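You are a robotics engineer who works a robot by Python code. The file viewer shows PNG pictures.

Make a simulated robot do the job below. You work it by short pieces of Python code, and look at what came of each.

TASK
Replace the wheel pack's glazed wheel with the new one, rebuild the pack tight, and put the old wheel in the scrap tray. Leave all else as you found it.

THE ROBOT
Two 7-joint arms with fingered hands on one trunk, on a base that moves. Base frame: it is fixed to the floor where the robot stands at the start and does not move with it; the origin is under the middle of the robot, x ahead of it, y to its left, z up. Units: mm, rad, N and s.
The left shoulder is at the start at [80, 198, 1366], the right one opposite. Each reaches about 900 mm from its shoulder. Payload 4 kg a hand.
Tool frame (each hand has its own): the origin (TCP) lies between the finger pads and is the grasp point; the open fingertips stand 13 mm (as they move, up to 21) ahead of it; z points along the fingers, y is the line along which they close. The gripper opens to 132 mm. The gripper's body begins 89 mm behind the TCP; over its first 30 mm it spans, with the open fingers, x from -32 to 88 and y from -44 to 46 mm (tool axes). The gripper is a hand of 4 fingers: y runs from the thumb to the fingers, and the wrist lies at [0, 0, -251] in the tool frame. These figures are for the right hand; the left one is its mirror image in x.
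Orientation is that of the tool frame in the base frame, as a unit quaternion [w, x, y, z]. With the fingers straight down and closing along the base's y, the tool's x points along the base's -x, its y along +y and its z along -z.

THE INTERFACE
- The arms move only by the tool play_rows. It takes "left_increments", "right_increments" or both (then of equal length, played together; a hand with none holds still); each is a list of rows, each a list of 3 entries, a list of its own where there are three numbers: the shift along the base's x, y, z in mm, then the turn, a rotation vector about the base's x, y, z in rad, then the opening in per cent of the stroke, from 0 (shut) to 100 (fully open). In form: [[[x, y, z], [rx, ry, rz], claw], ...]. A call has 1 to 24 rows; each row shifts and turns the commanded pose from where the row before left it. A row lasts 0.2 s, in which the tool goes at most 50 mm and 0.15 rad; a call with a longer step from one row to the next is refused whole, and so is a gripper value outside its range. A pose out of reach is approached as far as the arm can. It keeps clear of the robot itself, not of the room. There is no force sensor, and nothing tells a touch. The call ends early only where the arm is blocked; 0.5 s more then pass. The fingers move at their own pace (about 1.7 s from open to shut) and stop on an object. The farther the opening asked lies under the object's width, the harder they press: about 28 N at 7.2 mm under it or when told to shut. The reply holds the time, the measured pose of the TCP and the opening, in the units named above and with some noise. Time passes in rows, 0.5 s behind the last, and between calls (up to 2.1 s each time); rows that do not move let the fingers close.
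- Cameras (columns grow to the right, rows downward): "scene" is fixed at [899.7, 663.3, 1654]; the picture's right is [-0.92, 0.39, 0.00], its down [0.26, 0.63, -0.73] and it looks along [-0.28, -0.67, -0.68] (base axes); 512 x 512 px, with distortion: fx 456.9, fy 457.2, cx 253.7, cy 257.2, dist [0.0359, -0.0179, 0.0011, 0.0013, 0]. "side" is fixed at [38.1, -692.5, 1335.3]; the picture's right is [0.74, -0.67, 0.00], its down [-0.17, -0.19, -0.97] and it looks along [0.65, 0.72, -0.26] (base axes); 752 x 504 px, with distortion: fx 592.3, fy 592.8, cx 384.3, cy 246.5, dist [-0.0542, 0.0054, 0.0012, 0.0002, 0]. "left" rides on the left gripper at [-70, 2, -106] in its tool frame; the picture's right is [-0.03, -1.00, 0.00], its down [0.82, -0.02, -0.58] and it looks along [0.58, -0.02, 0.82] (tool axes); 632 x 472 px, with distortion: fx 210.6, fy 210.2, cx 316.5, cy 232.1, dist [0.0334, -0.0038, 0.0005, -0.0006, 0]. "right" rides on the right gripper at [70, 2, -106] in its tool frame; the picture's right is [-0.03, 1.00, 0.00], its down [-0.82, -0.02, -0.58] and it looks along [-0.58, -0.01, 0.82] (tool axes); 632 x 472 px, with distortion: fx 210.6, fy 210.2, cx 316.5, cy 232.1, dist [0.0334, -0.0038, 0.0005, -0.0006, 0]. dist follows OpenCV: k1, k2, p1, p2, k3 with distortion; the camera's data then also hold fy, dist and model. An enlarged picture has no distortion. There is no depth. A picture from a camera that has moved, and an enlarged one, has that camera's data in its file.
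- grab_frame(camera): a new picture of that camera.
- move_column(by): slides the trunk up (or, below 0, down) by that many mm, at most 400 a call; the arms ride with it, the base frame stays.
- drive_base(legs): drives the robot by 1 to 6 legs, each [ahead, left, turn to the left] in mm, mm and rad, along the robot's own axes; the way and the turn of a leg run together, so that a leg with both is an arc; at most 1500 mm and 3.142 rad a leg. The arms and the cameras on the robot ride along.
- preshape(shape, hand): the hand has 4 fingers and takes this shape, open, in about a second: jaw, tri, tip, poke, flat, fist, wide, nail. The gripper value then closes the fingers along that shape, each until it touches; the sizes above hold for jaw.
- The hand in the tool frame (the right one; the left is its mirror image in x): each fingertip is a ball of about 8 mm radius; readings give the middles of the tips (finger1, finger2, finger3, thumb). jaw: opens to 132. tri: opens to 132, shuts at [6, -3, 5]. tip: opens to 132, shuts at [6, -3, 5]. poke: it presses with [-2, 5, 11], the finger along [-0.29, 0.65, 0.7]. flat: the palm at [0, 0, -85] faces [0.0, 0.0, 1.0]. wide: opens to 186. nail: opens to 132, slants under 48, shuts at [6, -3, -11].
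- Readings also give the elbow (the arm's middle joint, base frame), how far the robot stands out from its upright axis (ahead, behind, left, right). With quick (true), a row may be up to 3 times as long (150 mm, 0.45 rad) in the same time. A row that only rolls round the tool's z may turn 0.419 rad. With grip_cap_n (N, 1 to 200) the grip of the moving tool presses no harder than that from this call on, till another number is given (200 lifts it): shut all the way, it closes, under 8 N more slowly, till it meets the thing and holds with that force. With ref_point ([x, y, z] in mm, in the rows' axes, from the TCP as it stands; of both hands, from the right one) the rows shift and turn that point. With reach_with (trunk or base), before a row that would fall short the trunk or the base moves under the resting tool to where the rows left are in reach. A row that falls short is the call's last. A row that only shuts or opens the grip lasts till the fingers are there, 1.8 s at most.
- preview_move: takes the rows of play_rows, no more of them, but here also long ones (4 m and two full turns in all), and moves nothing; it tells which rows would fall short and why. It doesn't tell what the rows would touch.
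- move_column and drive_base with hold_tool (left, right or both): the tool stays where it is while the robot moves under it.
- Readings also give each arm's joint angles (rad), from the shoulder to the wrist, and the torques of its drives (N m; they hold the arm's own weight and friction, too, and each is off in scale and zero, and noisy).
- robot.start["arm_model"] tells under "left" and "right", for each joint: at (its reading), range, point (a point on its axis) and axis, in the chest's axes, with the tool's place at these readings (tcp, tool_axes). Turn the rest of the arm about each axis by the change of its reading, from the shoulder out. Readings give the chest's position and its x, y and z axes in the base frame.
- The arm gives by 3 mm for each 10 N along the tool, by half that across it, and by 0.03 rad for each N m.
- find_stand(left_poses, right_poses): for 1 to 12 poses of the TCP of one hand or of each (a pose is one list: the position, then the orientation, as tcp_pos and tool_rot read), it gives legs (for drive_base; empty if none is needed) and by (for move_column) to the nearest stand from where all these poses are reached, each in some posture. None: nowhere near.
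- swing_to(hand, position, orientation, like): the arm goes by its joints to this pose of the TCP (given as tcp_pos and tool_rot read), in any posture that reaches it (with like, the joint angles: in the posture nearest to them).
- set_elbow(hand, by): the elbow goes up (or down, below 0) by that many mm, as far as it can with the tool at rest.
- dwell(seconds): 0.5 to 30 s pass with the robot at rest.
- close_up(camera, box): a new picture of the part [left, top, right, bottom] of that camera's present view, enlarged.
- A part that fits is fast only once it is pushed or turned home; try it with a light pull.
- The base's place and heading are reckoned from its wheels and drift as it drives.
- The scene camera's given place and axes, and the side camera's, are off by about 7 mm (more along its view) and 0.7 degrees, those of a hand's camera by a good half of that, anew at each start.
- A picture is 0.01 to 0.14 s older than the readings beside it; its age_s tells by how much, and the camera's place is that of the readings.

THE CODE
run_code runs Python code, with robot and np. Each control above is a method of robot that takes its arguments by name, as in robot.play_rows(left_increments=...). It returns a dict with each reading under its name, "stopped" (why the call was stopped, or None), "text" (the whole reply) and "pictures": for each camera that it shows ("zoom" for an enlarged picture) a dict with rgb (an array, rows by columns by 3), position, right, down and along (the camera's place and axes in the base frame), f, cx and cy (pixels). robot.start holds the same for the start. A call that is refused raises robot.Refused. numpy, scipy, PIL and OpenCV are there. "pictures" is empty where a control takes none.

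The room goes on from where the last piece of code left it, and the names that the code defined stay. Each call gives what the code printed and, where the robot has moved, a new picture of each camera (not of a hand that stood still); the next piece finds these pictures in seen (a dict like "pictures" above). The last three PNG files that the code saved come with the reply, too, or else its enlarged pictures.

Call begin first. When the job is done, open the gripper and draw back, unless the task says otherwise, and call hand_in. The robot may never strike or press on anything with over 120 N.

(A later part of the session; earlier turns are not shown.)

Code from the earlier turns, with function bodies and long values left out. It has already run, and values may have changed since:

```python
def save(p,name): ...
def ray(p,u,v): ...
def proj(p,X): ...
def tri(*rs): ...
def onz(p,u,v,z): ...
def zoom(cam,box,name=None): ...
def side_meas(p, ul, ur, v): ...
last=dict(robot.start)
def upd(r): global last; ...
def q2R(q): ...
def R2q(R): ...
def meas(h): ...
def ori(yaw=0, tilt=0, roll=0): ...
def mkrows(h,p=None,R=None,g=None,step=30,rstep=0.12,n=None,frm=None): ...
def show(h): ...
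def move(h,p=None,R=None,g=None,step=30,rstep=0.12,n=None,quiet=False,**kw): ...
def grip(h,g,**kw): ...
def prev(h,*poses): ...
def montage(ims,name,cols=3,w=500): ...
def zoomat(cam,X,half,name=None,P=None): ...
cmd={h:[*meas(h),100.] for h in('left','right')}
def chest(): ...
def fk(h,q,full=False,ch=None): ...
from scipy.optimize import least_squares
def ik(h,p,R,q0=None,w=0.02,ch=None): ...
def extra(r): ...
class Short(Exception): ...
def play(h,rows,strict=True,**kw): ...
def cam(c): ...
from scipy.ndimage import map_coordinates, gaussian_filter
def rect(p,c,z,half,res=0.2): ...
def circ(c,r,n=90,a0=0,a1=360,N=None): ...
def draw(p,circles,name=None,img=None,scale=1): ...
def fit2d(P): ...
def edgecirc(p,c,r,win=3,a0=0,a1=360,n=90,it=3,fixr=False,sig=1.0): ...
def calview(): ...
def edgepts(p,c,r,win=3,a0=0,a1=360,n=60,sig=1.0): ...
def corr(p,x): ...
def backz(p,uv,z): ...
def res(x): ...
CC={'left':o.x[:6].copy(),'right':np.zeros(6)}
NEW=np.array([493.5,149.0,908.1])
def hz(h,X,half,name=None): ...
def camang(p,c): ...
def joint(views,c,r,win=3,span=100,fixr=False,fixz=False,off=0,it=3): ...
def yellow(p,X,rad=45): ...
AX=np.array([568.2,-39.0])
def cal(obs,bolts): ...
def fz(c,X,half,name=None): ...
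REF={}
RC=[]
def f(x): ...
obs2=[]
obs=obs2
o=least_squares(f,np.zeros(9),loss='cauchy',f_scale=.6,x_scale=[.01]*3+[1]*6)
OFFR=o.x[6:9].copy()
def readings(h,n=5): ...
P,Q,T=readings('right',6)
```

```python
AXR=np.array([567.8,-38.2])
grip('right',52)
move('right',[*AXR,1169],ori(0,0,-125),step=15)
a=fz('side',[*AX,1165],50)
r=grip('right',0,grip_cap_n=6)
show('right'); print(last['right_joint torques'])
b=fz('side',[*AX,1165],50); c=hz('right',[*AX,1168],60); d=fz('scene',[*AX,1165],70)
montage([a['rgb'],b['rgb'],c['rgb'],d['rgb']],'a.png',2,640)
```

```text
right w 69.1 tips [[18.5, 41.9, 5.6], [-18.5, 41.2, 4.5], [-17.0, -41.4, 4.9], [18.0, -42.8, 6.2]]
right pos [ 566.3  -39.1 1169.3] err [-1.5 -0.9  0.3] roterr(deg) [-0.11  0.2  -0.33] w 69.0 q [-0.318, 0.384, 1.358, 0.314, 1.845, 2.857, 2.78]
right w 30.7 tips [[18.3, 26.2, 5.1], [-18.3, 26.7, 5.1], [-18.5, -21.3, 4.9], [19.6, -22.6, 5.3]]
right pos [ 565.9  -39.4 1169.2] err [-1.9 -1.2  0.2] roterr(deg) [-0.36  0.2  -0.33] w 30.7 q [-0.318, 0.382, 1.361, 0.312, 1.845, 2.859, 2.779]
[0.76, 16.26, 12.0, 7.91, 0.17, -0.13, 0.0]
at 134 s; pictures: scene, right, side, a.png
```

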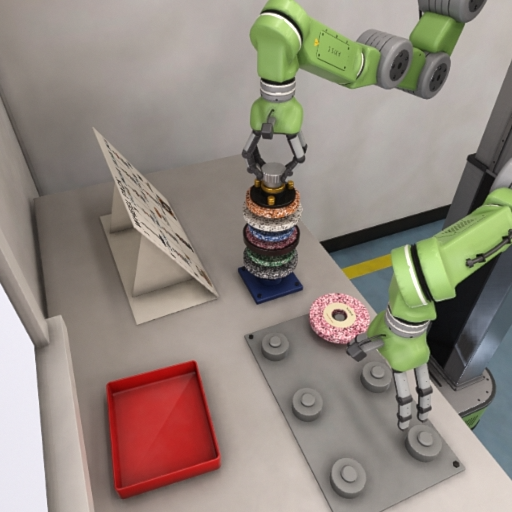

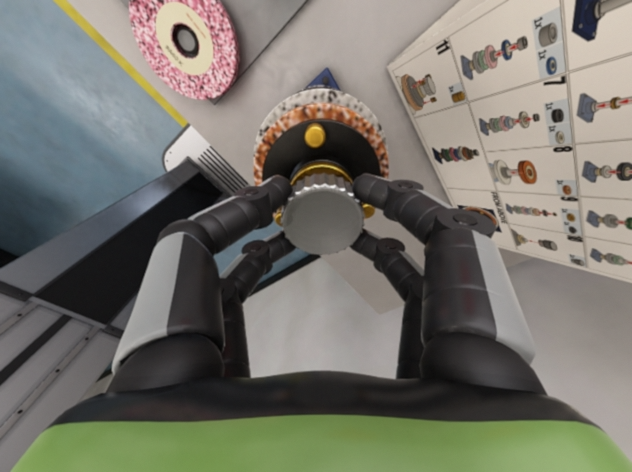

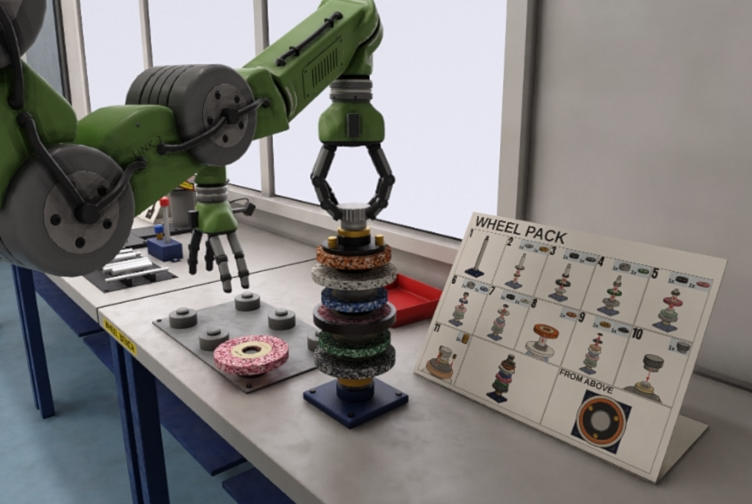

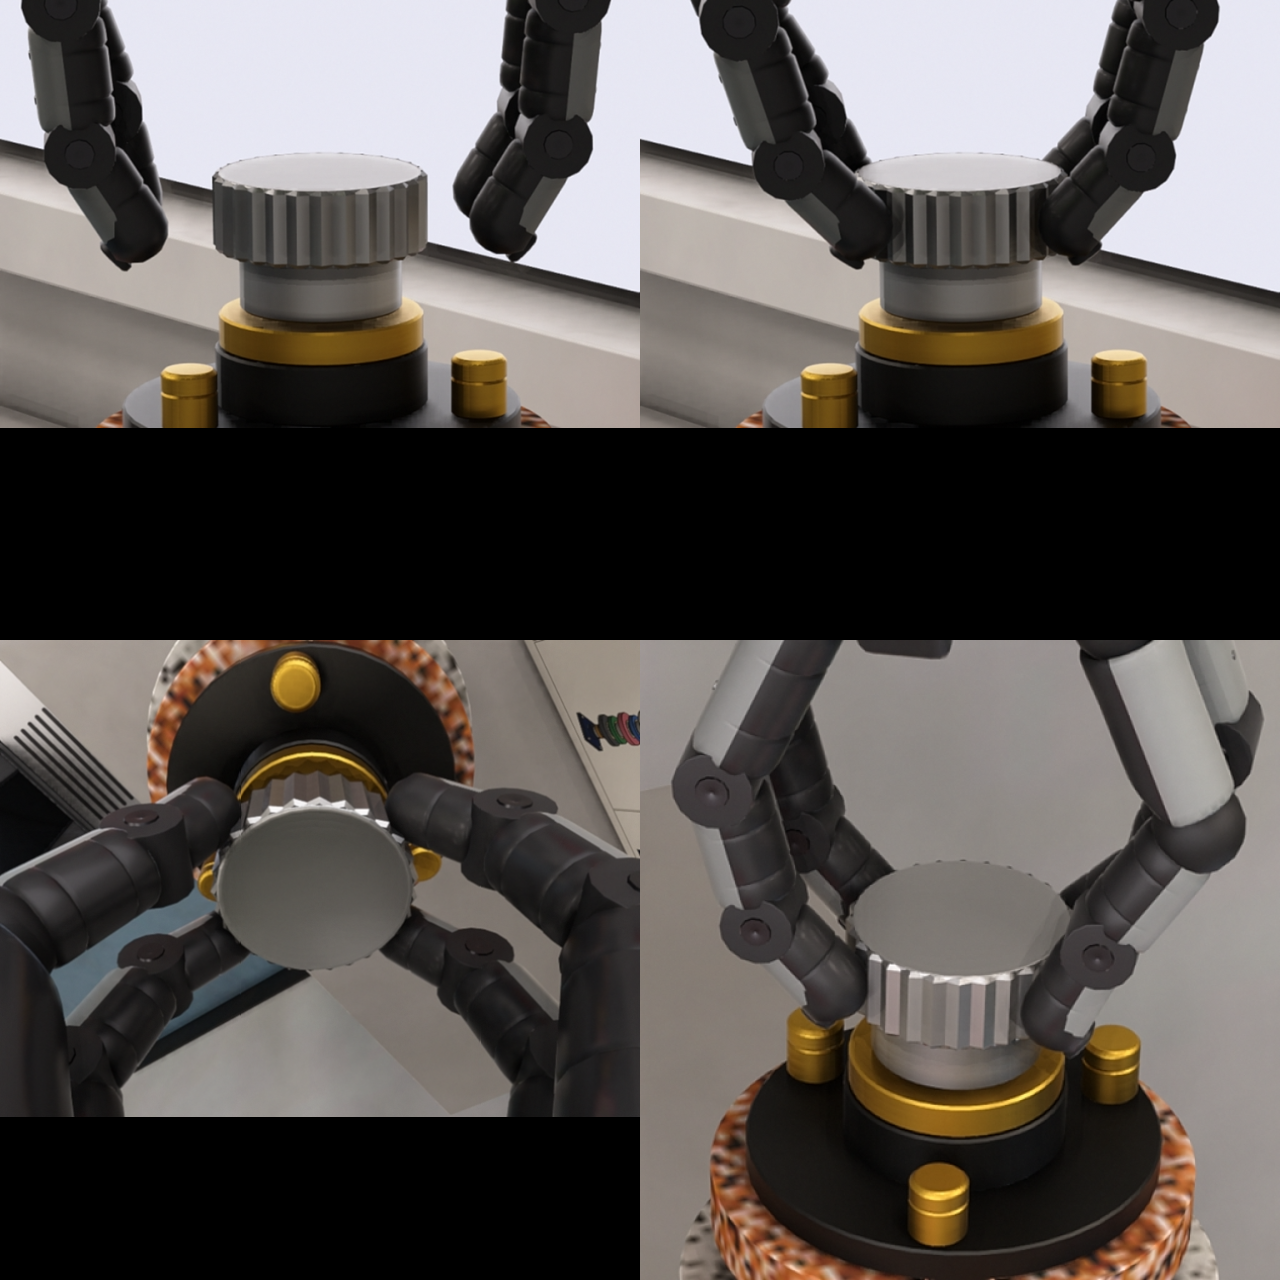

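```python
AXR=AXR+np.array([0.7,-0.4])
move('right',[*AXR,1169])
grip('right',0,grip_cap_n=200)
ROLL=-125
def turn(h,deg,dz=0,stepdeg=10,quiet=False):
    n=max(1,int(np.ceil(abs(deg)/stepdeg)))
    r=play(h,[[[0,0,dz/n],[0,0,np.radians(deg)/n],cmd[h][2]]]*n)
    if not quiet:
        p,R=meas(h); print('turn',deg,'err',p-cmd[h][0],np.degrees((R*cmd[h][1].inv()).as_rotvec()),'tq',last[h+'_joint torques'],'q7',last[h+'_joint angles'][6],'tips',np.array(last[h+'_fingertips']).ravel())
ims=[fz('side',[*AX,1160],35)['rgb']]
for i in range(5):
    turn('right',8,stepdeg=4); ROLL+=8
    ims.append(fz('side',[*AX,1160],35)['rgb'])
montage(ims,'a.png',3,600)
```

```text
right pos [ 566.5  -39.5 1169.1] err [-2.  -0.9  0.1] roterr(deg) [-0.21  0.15 -0.33] w 30.9 q [-0.316, 0.387, 1.353, 0.316, 1.847, 2.857, 2.78]
right w 29.5 tips [[17.5, 24.6, 5.2], [-17.8, 23.4, 5.3], [-17.8, -21.3, 4.3], [19.4, -20.4, 4.9]]
turn 8 err [-2.6 -0.3 -0.6] [-0.18  0.29 -0.99] tq [-0.42, 17.88, 13.6, 8.81, 0.29, -0.37, -0.4] q7 2.679 tips [ 17.5  24.6   5.2 -17.8  23.4   5.3 -17.8 -21.3   4.3  19.8 -21.4   4.5]
turn 8 err [-2.5 -0.5 -0.5] [-0.11  0.35 -0.95] tq [0.46, 18.84, 13.96, 8.92, 0.12, -0.74, -0.3] q7 2.567 tips [ 17.5  24.6   5.2 -17.8  23.4   5.3 -17.8 -21.3   4.3  19.8 -21.4   4.5]
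turn 8 err [-2.6 -0.5 -0.5] [-0.38  0.28 -0.45] tq [-0.06, 18.55, 13.94, 8.62, 0.36, -0.2, -0.12] q7 2.449 tips [ 17.5  24.6   5.2 -17.8  23.4   5.3 -17.8 -21.3   4.3  19.1 -20.6   5.1]
turn 8 err [-2.6 -0.6 -0.4] [-0.32  0.17 -0.08] tq [0.06, 17.63, 13.76, 9.26, 0.28, -0.15, -0.04] q7 2.328 tips [ 17.5  24.6   5.2 -17.8  23.4   5.3 -17.8 -21.3   4.3  19.1 -20.6   5.1]
turn 8 err [-1.3 -1.2 -0.3] [-0.42  0.23 -0.38] tq [0.05, 18.23, 13.25, 8.49, 0.28, -0.12, -0.08] q7 2.217 tips [ 17.5  24.6   5.2 -17.8  23.4   5.3 -18.  -20.4   5.   19.1 -20.6   5.1]
at 139 s; pictures: scene, right, side, a.png
```

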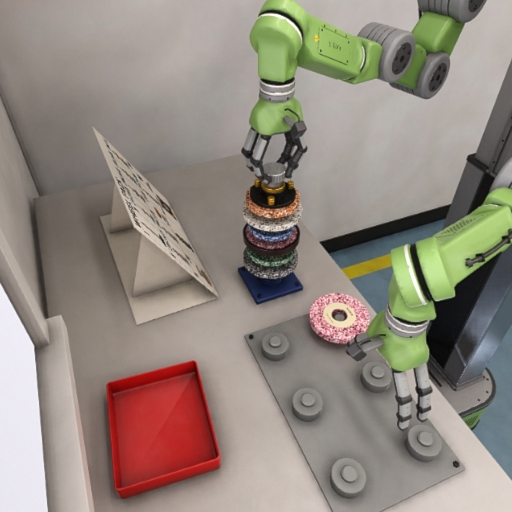

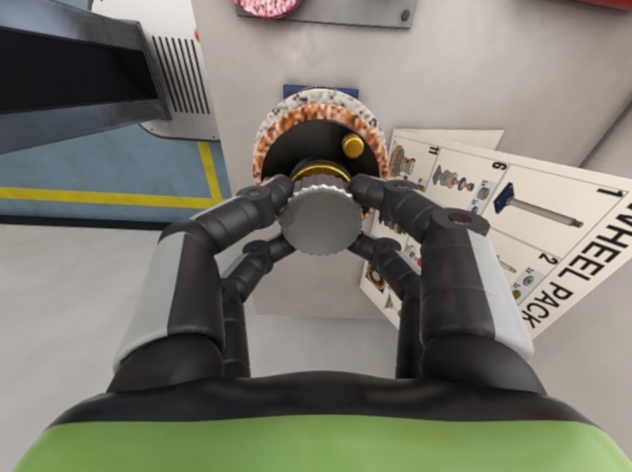

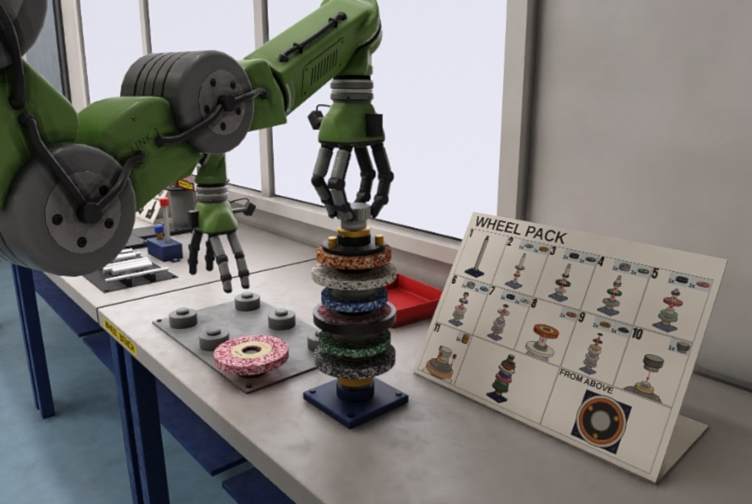

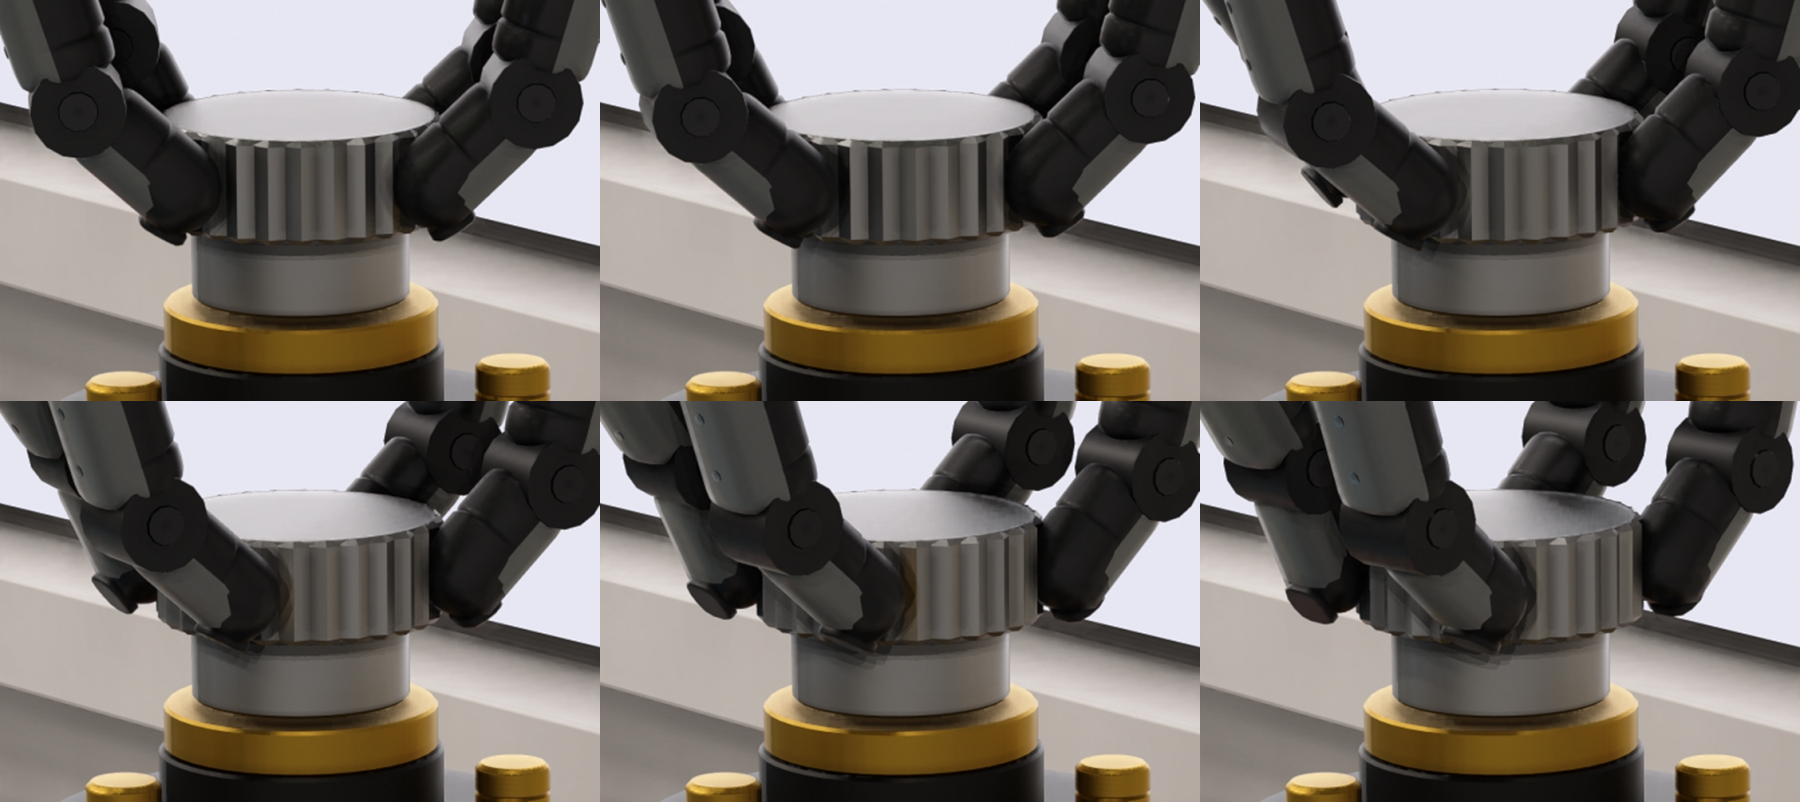

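```python
ims=[]
for i in range(6):
    turn('right',45,dz=0.4); ROLL+=45
    ims.append(fz('side',[*AX,1160],35)['rgb'])
print(ROLL)
montage(ims,'a.png',3,600)
```

```text
turn 45 err [-0.8 -1.7 -0.4] [-0.25 -0.03 -0.35] tq [-0.26, 17.95, 13.44, 9.49, 0.27, 0.02, 0.0] q7 1.548 tips [ 17.5  24.6   5.2 -17.8  23.4   5.3 -18.  -20.4   5.   19.1 -20.6   5.1]
turn 45 err [-1.7 -2.   0.6] [-0.12  0.22 -0.19] tq [-0.97, 17.0, 13.05, 8.83, 0.65, 0.45, -0.02] q7 0.773 tips [ 18.6  22.5   5.3 -17.8  23.4   5.3 -18.1 -21.1   3.9  19.1 -20.6   5.1]
turn 45 err [-0.5 -1.4 -0.2] [ 0.3  -0.11  0.05] tq [-1.5, 17.52, 12.93, 8.11, 0.7, 0.87, -0.06] q7 -0.012 tips [ 18.6  22.5   5.3 -17.8  23.4   5.3 -18.1 -21.1   3.9  19.1 -20.6   5.1]
turn 45 err [0.7 0.2 0.4] [0.24 0.09 0.19] tq [-0.22, 17.88, 14.03, 9.27, 0.31, 0.36, -0.01] q7 -0.803 tips [ 18.6  22.5   5.3 -17.8  23.4   5.3 -18.1 -21.1   3.9  19.1 -20.6   5.1]
turn 45 err [-0.7 -1.2 -0.2] [-0.18  0.19  0.01] tq [-0.23, 18.54, 13.74, 9.09, 0.13, 0.4, -0.06] q7 -1.59 tips [ 18.6  22.5   5.3 -17.8  23.4   5.3 -18.1 -21.1   3.9  19.1 -20.6   5.1]
turn 45 err [-0.4 -0.3 -0.2] [-0.24  0.33 -0.3 ] tq [0.96, 19.15, 14.83, 10.16, -0.26, -0.42, -0.01] q7 -2.374 tips [ 18.6  22.5   5.3 -17.8  23.4   5.3 -18.1 -21.1   3.9  19.1 -20.6   5.1]
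185
at 148 s; pictures: scene, right, side, a.png
```

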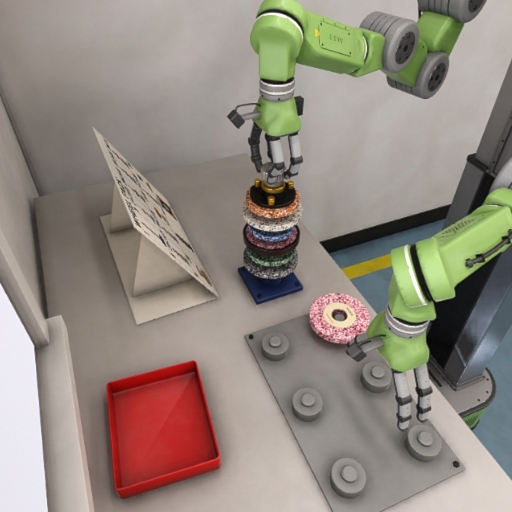

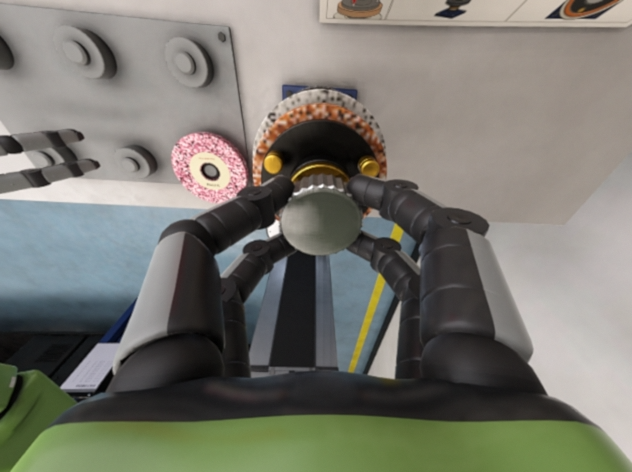

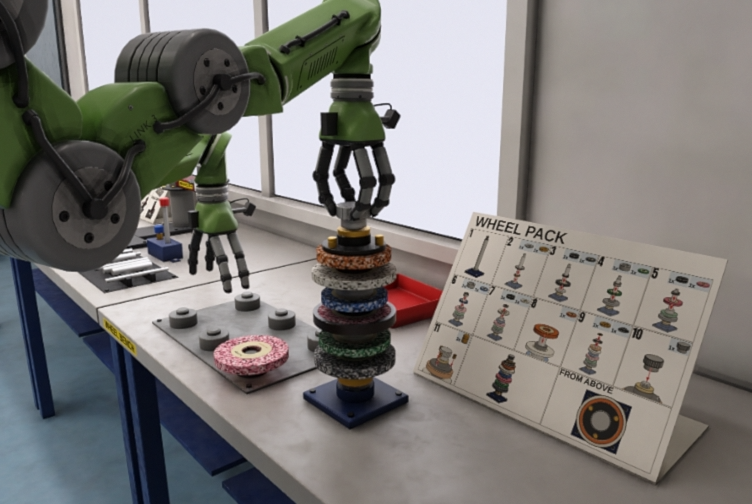

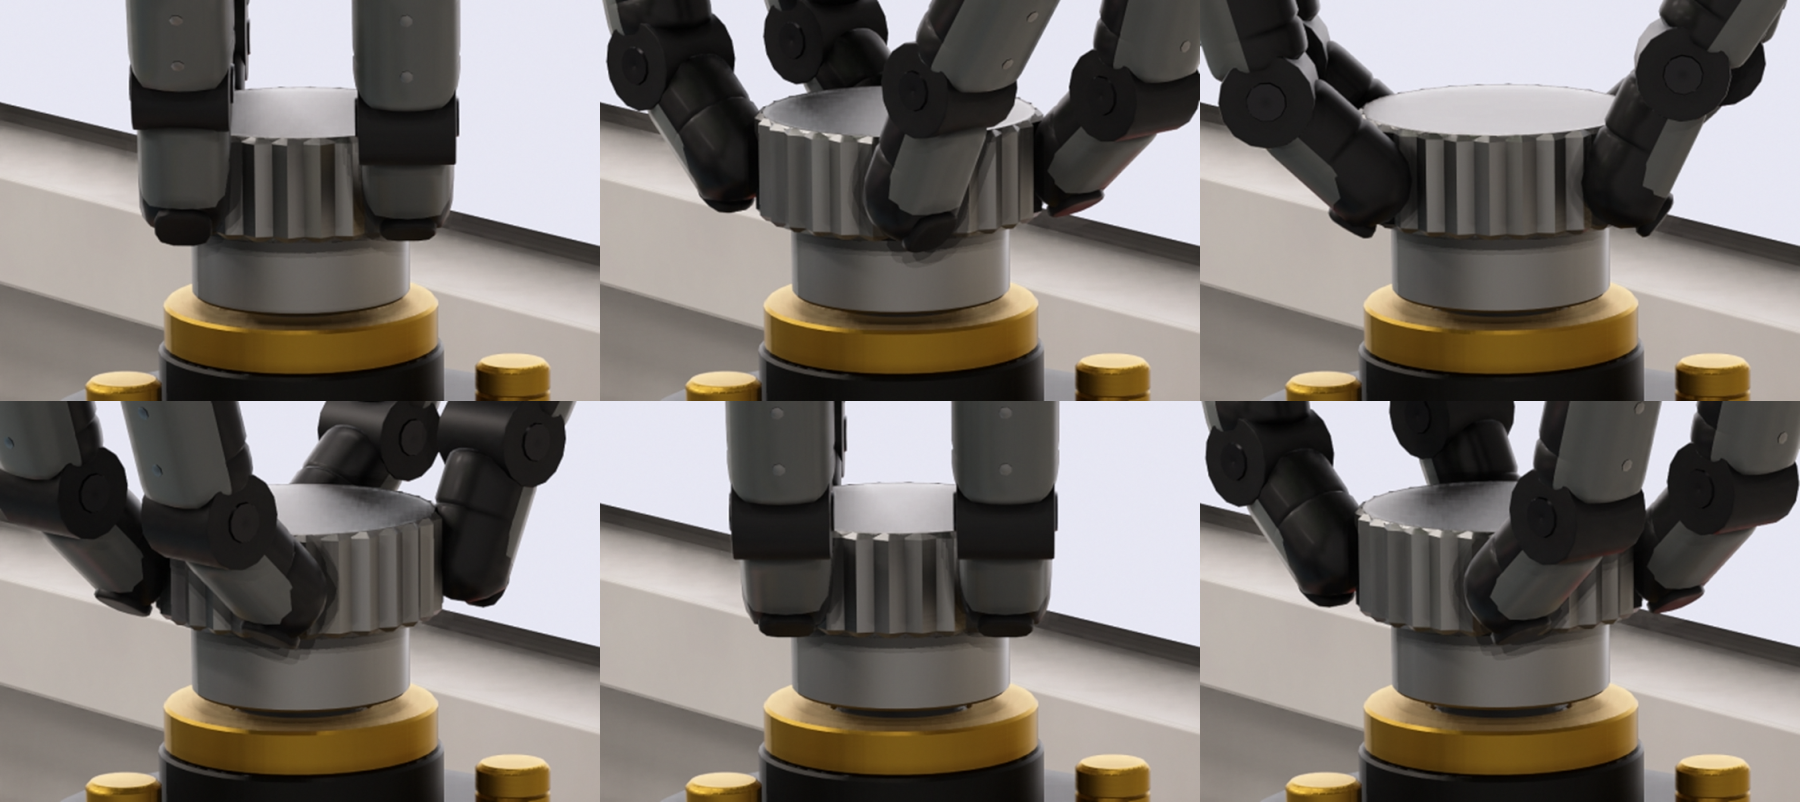

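```python
TOT=310
def nutz(p=None):
    p=p or fz('side',[*AX,1160],35)
    # lower edge of the neck, front side
    n=(np.array(p['position'])[:2]-AX); n/=np.linalg.norm(n)
    zz=np.arange(1139,1160,0.1); t=np.array([-n[1],n[0]])
    prof=0
    for s_ in (-3,-1.5,0,1.5,3):
        xy=AX+n*np.sqrt(19**2-s_**2)+t*s_
        uv=proj(p,np.c_[np.tile(xy,(len(zz),1)),zz]); prof=prof+map_coordinates(p['rgb'][...,2].astype(float),[uv[:,1],uv[:,0]],order=1)/5
    g=gaussian_filter(np.gradient(prof),1.5); return zz[np.argmax(g)],p
print('ref',nutz(REF['side_top'])[0],'now',nutz()[0])
def stroke():
    global TOT,ROLL
    grip('right',42)
    turn('right',-310,stepdeg=22,quiet=True); ROLL-=310
    move('right',[*AXR,1169+TOT/180],quiet=True)
    grip('right',0)
    turn('right',310,dz=310/180+0.5,stepdeg=15); ROLL+=310; TOT+=310
    z0_,p0=nutz()
    move('right',cmd['right'][0]+[0,0,2.5],quiet=True); z1_,p1=nutz()
    print('TOT',TOT,'nut',z0_,'pulled',z1_,last['right_joint torques'])
    return z0_,z1_,p0,p1
s1=stroke()
montage([s1[2]['rgb'],s1[3]['rgb']],'a.png',2,700)
```

```text
ref 1143.8999999999955 now 1145.599999999994
right w 55.6 tips [[18.3, 35.4, 4.3], [-17.1, 36.1, 4.5], [-17.8, -35.6, 5.6], [18.0, -36.3, 5.4]]
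right w 31.1 tips [[18.0, 23.2, 5.7], [-18.5, 23.4, 4.9], [-18.7, -23.0, 5.2], [19.2, -21.2, 5.8]]
turn 310 err [-0.5  -0.6  -0.54] [-0.13  0.34 -0.3 ] tq [0.96, 20.39, 15.95, 10.85, -0.27, -0.47, 0.04] q7 -2.409 tips [ 18.   22.5   3.8 -18.1  23.    4.1 -17.6 -22.6   3.8  19.2 -20.3   3.7]
TOT 620 nut 1147.3999999999924 pulled 1147.3999999999924 [0.54, 23.95, 19.06, 12.96, -0.08, -0.14, 0.07]
at 161 s; pictures: scene, side, a.png
```

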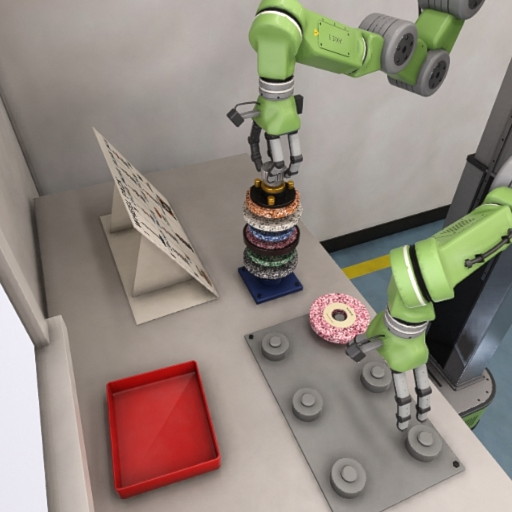

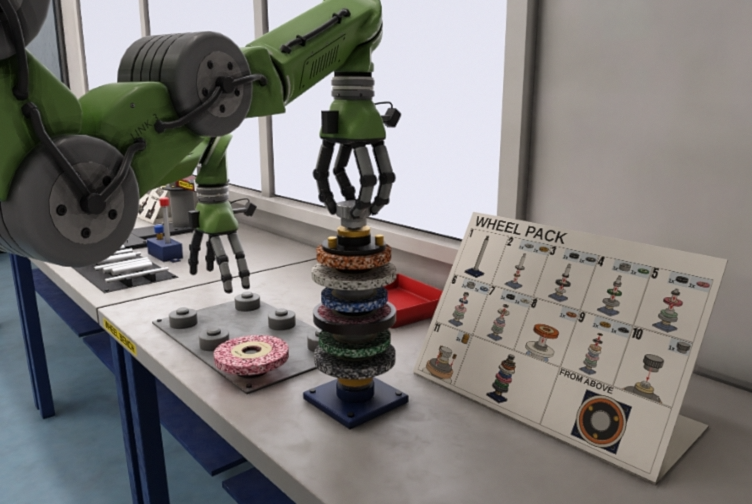

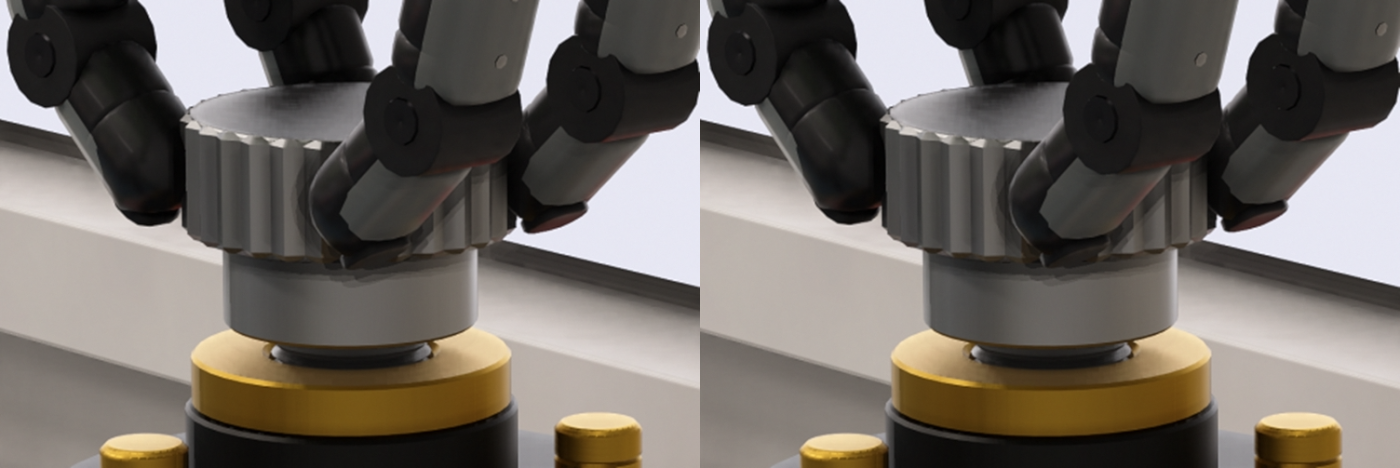

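```python
ims=[]
for i in range(4):
    s1=stroke(); ims+=[s1[3]['rgb']]
    if s1[1]-s1[0]>1.0 or abs(s1[0]-(1143.9+TOT/180))>0.6: break
montage(ims,'a.png',2,700)
```

```text
right w 55.8 tips [[17.5, 35.8, 5.6], [-18.2, 36.4, 5.1], [-18.7, -35.4, 4.8], [19.1, -36.4, 5.2]]
right w 31.4 tips [[17.7, 22.0, 5.1], [-17.7, 21.7, 5.2], [-18.6, -23.0, 4.2], [18.8, -21.7, 4.4]]
turn 310 err [-0.4  -0.6  -0.67] [ 0.1   0.35 -0.3 ] tq [-0.53, 19.09, 14.48, 9.74, 0.57, 0.28, -0.04] q7 -2.382 tips [ 17.7  22.    5.1 -17.7  21.7   5.2 -17.2 -22.    3.7  18.8 -21.7   4.4]
TOT 930 nut 1149.0999999999908 pulled 1149.0999999999908 [-0.62, 21.98, 17.55, 11.96, 0.64, 0.28, 0.03]
right w 55.7 tips [[18.4, 36.3, 4.6], [-17.7, 36.3, 5.2], [-17.6, -35.1, 5.6], [17.4, -35.3, 5.3]]
right w 31.4 tips [[17.8, 22.8, 5.8], [-17.7, 23.3, 4.2], [-17.0, -21.8, 5.1], [19.9, -21.5, 3.6]]
turn 310 err [-1.8  -0.8  -0.49] [-0.02  0.46 -0.41] tq [0.89, 19.19, 14.33, 9.93, -0.07, -0.15, -0.02] q7 -2.393 tips [ 17.8  22.8   5.8 -17.7  23.3   4.2 -17.  -21.8   5.1  19.9 -21.5   3.6]
TOT 1240 nut 1150.7999999999893 pulled 1150.7999999999893 [1.26, 21.71, 16.67, 11.51, -0.28, -0.56, 0.05]
right w 55.7 tips [[18.1, 36.0, 4.9], [-17.7, 36.1, 4.7], [-18.5, -36.2, 5.2], [19.6, -35.2, 5.3]]
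right w 31.7 tips [[17.9, 24.2, 5.2], [-18.2, 24.5, 5.2], [-17.8, -23.4, 5.2], [17.7, -22.9, 4.7]]
turn 310 err [-0.3  -0.5  -1.01] [-0.25  0.45 -0.64] tq [0.55, 17.14, 12.7, 8.68, 0.08, -0.07, 0.05] q7 -2.393 tips [ 18.   22.1   4.4 -18.   22.6   4.  -17.9 -22.1   4.5  19.5 -21.3   4.4]
TOT 1550 nut 1152.9999999999873 pulled 1155.399999999985 [0.41, 17.96, 12.48, 8.67, 0.06, -0.12, 0.02]
at 201 s; pictures: scene, right, side, a.png
```

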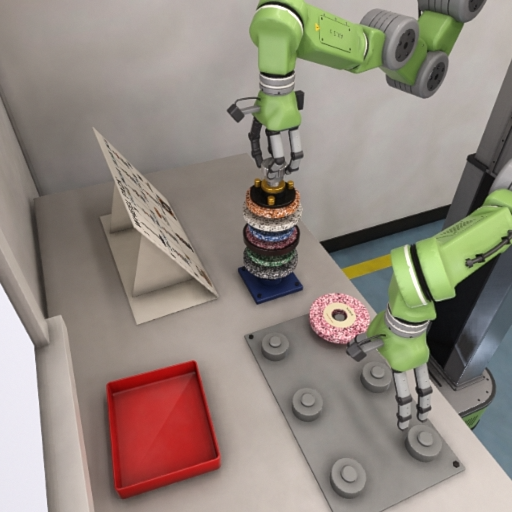

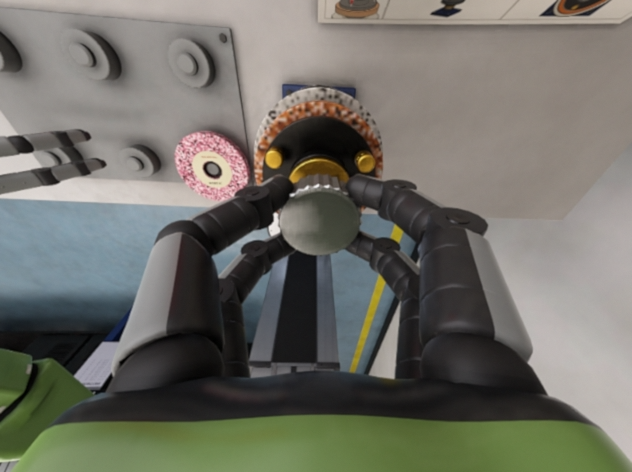

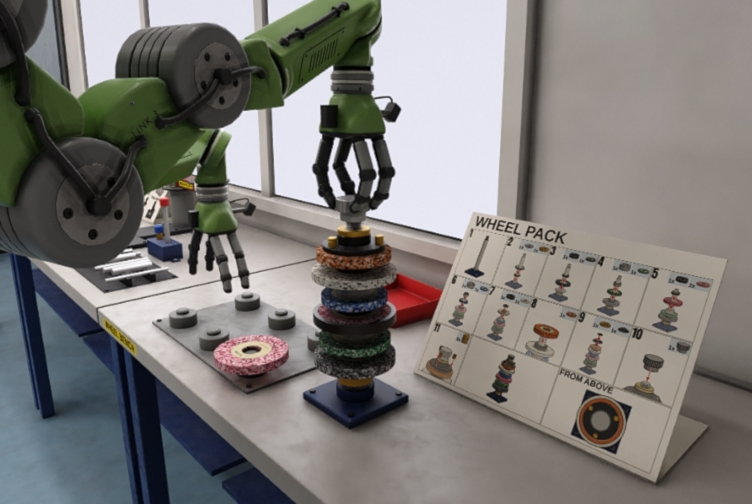

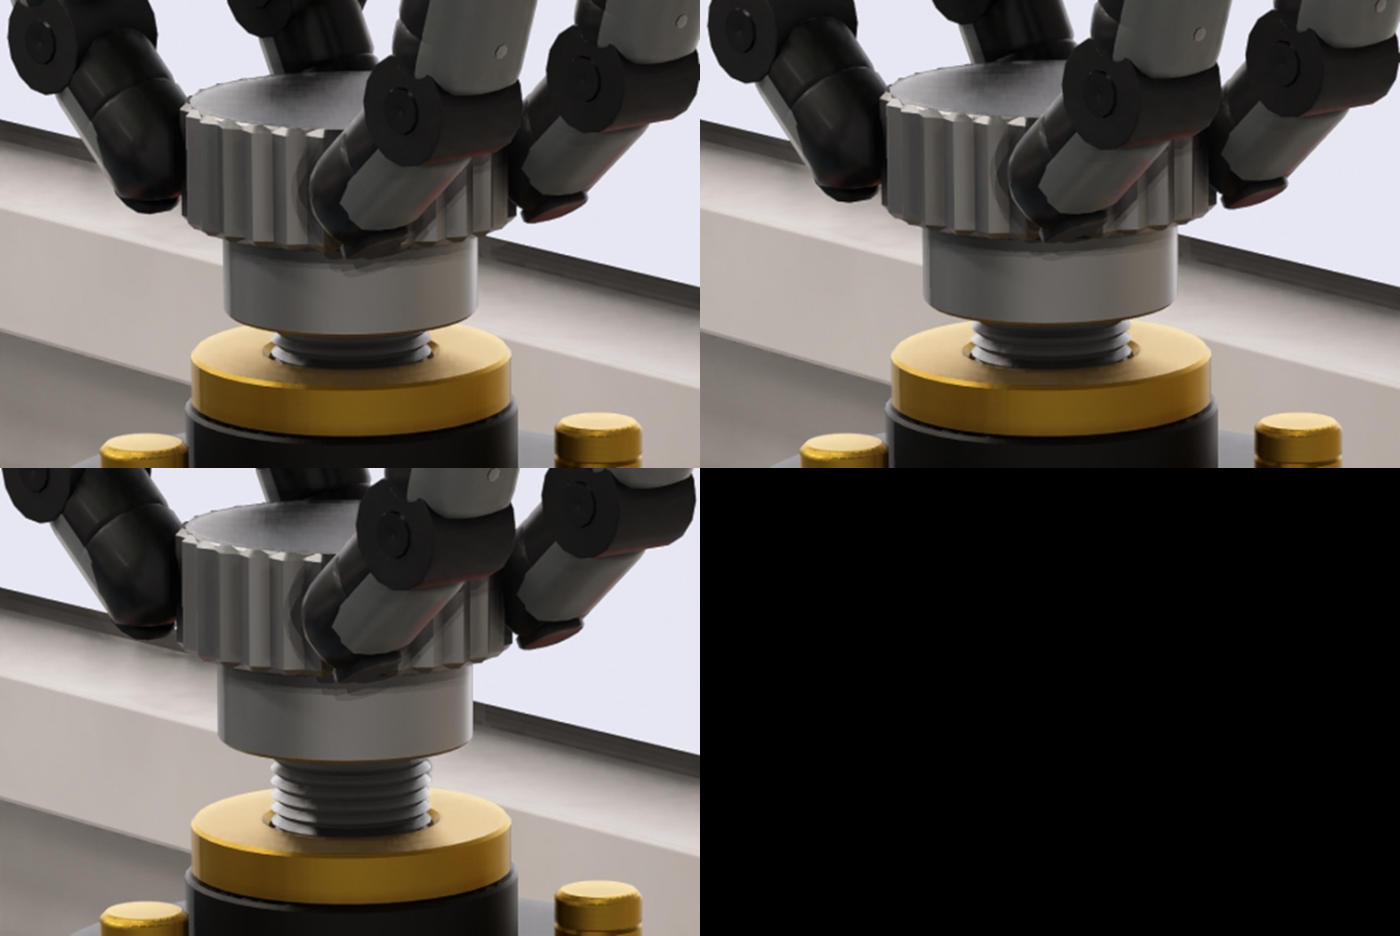

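```python
print(cmd['right'][0]); NUTOFF=cmd['right'][0][2]-1154.5
move('right',cmd['right'][0]+[0,0,25],step=5)
p=fz('side',[*AX,1160],35,'a.png'); REF['nutoff']=p
ax=AX
move('right',[590,-230,1206],step=25)
turn('right',-95,stepdeg=15,quiet=True); ROLL-=95
move('right',[590,-230,1206],ori(0,0,90),quiet=True)
move('right',[570,-380,1100],step=30)
move('right',[570,-400,862.5+NUTOFF+12],step=30)
print(last['right_joint torques'],last['chest position'])
REF['shaft1']=fz('side',[*AX,1140],35,'b.png')
fz('side',[570,-400,880],40,'c.png');
```

```text
[ 568.5   -38.6  1180.61]
right pos [ 565.6  -40.3 1207.1] err [-2.9  -1.7   1.49] roterr(deg) [-0.25  0.45 -0.76] w 31.5 q [-0.314, 0.51, 1.492, 0.019, 1.957, 2.74, -2.515]
right pos [ 589.  -230.2 1206.4] err [-1.  -0.2  0.4] roterr(deg) [-0.13  0.34 -0.76] w 31.4 q [0.063, 0.497, 1.51, 0.019, 1.946, 2.749, -2.901]
right pos [ 568.3 -380.8 1099.1] err [-1.7 -0.8 -0.9] roterr(deg) [ 0.08 -0.08 -0.32] w 30.8 q [0.361, 0.312, 1.21, 0.429, 2.126, 2.543, -1.372]
right pos [ 567.5 -399.7  902.4] err [-2.5   0.3   1.79] roterr(deg) [ 0.08 -0.08 -0.49] w 30.8 q [0.396, 0.363, 0.625, 0.581, 2.531, 1.906, -1.004]
[0.18, 17.2, 14.04, 8.97, -0.03, -0.14, -0.01] [4.2, 0.0, 1411.0]
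at 212 s; pictures: scene, right, side, a.png, b.png, c.png
```

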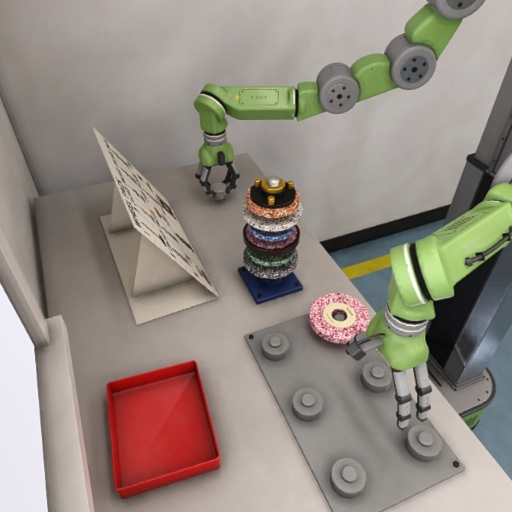

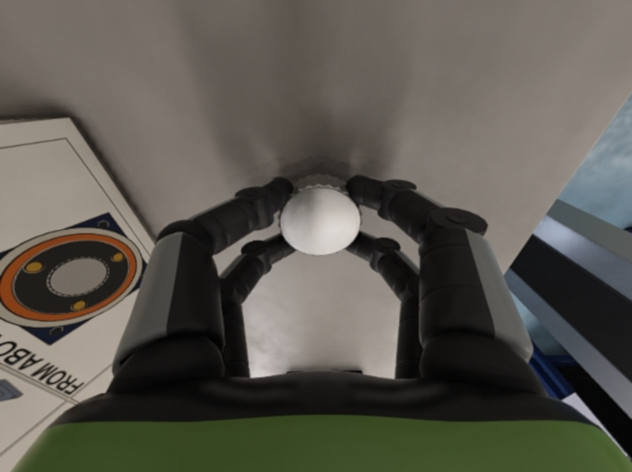

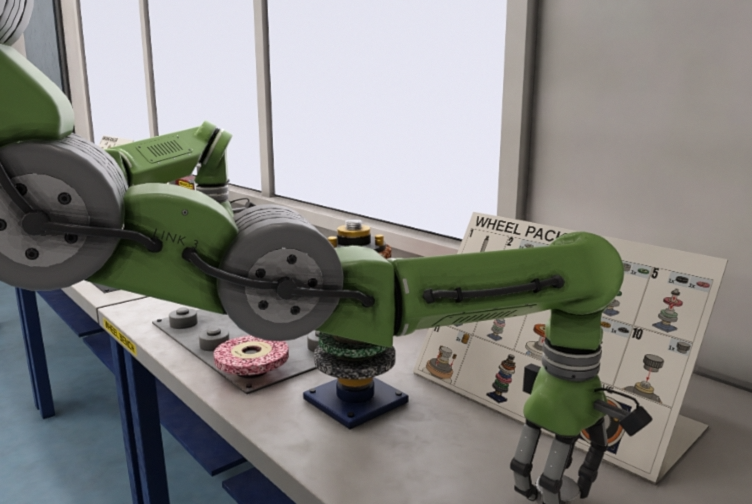

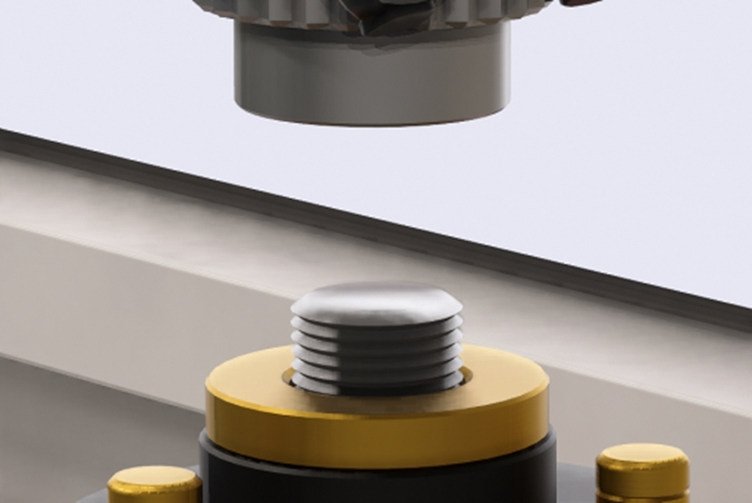

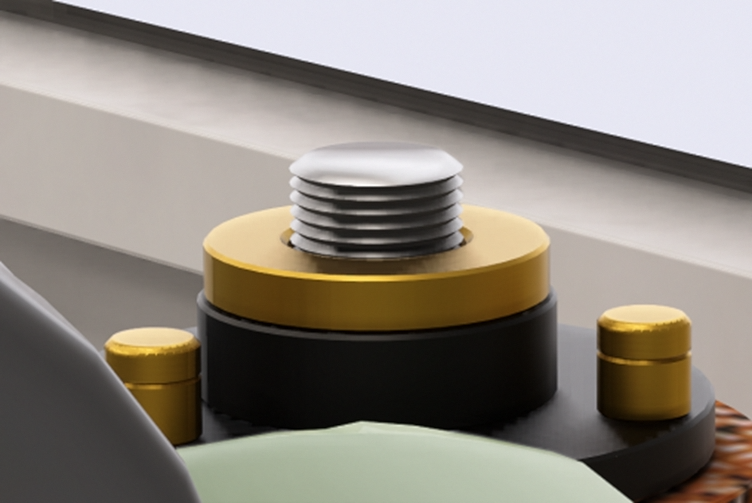

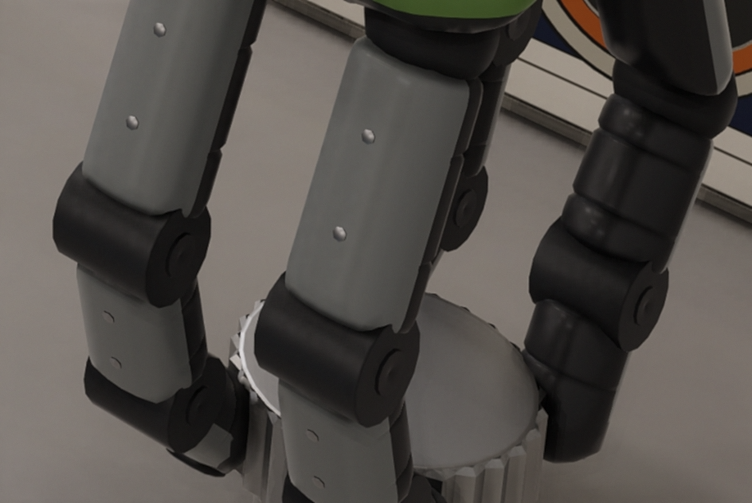

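```python
def wrench(h,tq0):
    q=last[h+'_joint angles']; P,O,pts,axs=fk(h,q,True)
    J=np.array([np.cross(a,(P-p)/1000) for p,a in zip(pts,axs)])
    d=np.array(last[h+'_joint torques'])-tq0
    w=np.array([1,1,1,1,3,3,3.])
    return -np.linalg.lstsq(J*w[:,None],d*w,rcond=None)[0]   # force of the world on the tool
def tq(h): return np.array(last[h+'_joint torques'])
def descend(h,dist,step=1.5,lim=3.0,first=None,verbose=True,**kw):
    move(h,cmd[h][0]+[0,0,-(first or step)],quiet=True,step=5,**kw); t0=tq(h); done=first or step; e0=meas(h)[0]-cmd[h][0]
    while done<dist-1e-6:
        s=min(step,dist-done); move(h,cmd[h][0]+[0,0,-s],quiet=True,step=5,**kw); done+=s
        F=wrench(h,t0)
        if verbose: print('z',round(cmd[h][0][2],1),'err',meas(h)[0]-cmd[h][0],'F',F.round(1))
        if F[2]>lim: return True
    return False
print(descend('right',18,1.5,3.0,first=4))
```

```text
z 895.1 err [-2.2  -0.2   1.49] F [-0.1  0.1 -0. ]
z 893.6 err [-1.8  -0.2   1.29] F [-0.3  0.1  0.4]
z 892.1 err [-2.3  -0.1   1.69] F [-0.4  0.2  0.5]
z 890.6 err [-1.5  -0.4  -0.11] F [-0.9  0.2  0.5]
z 889.1 err [-2.4  -1.1  -0.21] F [-1.3  0.1  1. ]
z 887.6 err [-1.8  -1.2   1.69] F [-0.4  0.3  0.7]
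z 886.1 err [-1.4  -1.1   2.99] F [-1.   0.1  4.1]
True
at 218 s; pictures: scene, right, side
```

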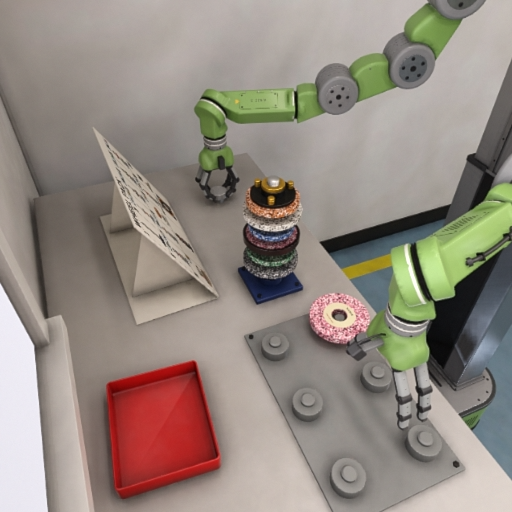

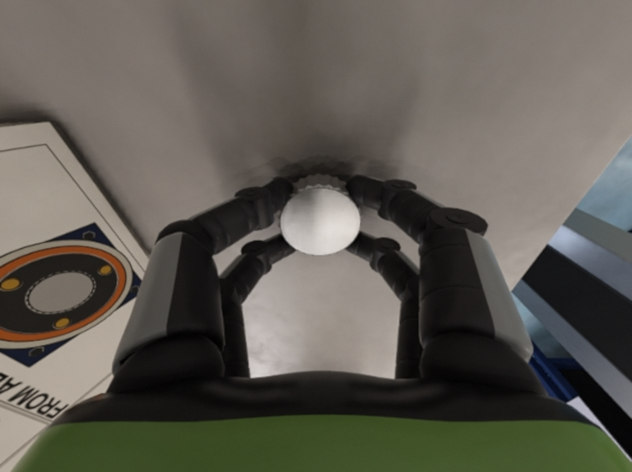

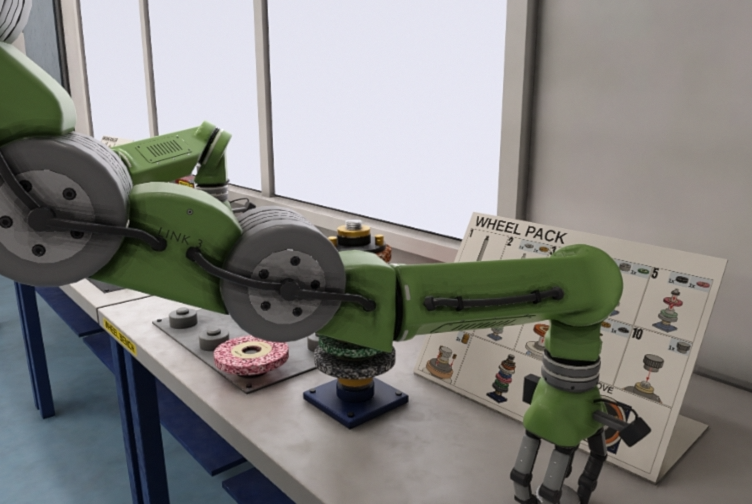

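```python
move('right',cmd['right'][0]+[0,0,1.0],quiet=True)
PARK={'nut':(cmd['right'][0].copy(),cmd['right'][1])}
grip('right',45)
move('right',cmd['right'][0]+[0,0,60],step=15)
p=hz('right',[568,-400,885],50,'a.png'); PARKIM={'nut':p}
move('right',[570,-330,1100],ori(0,0,30),g=100)
move('right',[585,-230,1205],ori(0,0,0))
move('right',[*AXR,1205])
print(last['chest position'])
move('right',[*AXR,1150],step=15)
a=hz('right',[*AX,1130],70); b=fz('side',[*AX,1125],70)
montage([a['rgb'],b['rgb']],'b.png',2,700)
```

```text
right w 60.1 tips [[18.0, 38.1, 4.7], [-17.5, 37.8, 5.8], [-18.1, -38.1, 5.4], [17.6, -38.2, 5.3]]
right pos [ 568.6 -400.9  948.8] err [-1.4  -0.9   1.69] roterr(deg) [-0.08 -0.08 -0.24] w 59.7 q [0.396, 0.325, 0.74, 0.595, 2.464, 2.035, -1.072]
right pos [ 567.5 -329.  1100.8] err [-2.5  1.   0.8] roterr(deg) [-0.03  0.11 -0.45] w 132.0 q [0.267, 0.229, 1.115, 0.66, 2.021, 2.669, -0.332]
right pos [ 583.5 -229.1 1205.1] err [-1.5  0.9  0.1] roterr(deg) [-0.11  0.34 -0.46] w 132.0 q [0.066, 0.354, 1.436, 0.267, 1.855, 2.848, 0.229]
right pos [ 565.9  -39.  1205.6] err [-2.6 -0.4  0.6] roterr(deg) [ 0.    0.   -0.69] w 132.0 q [-0.314, 0.4, 1.381, 0.29, 1.826, 2.883, 0.579]
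[4.5, 2.1, 1428.9]
right pos [ 566.2  -39.4 1150.6] err [-2.3 -0.8  0.6] roterr(deg) [ 0.    0.   -0.57] w 132.0 q [-0.316, 0.286, 1.286, 0.429, 2.025, 2.665, 0.778]
at 229 s; pictures: scene, right, side, a.png, b.png
```

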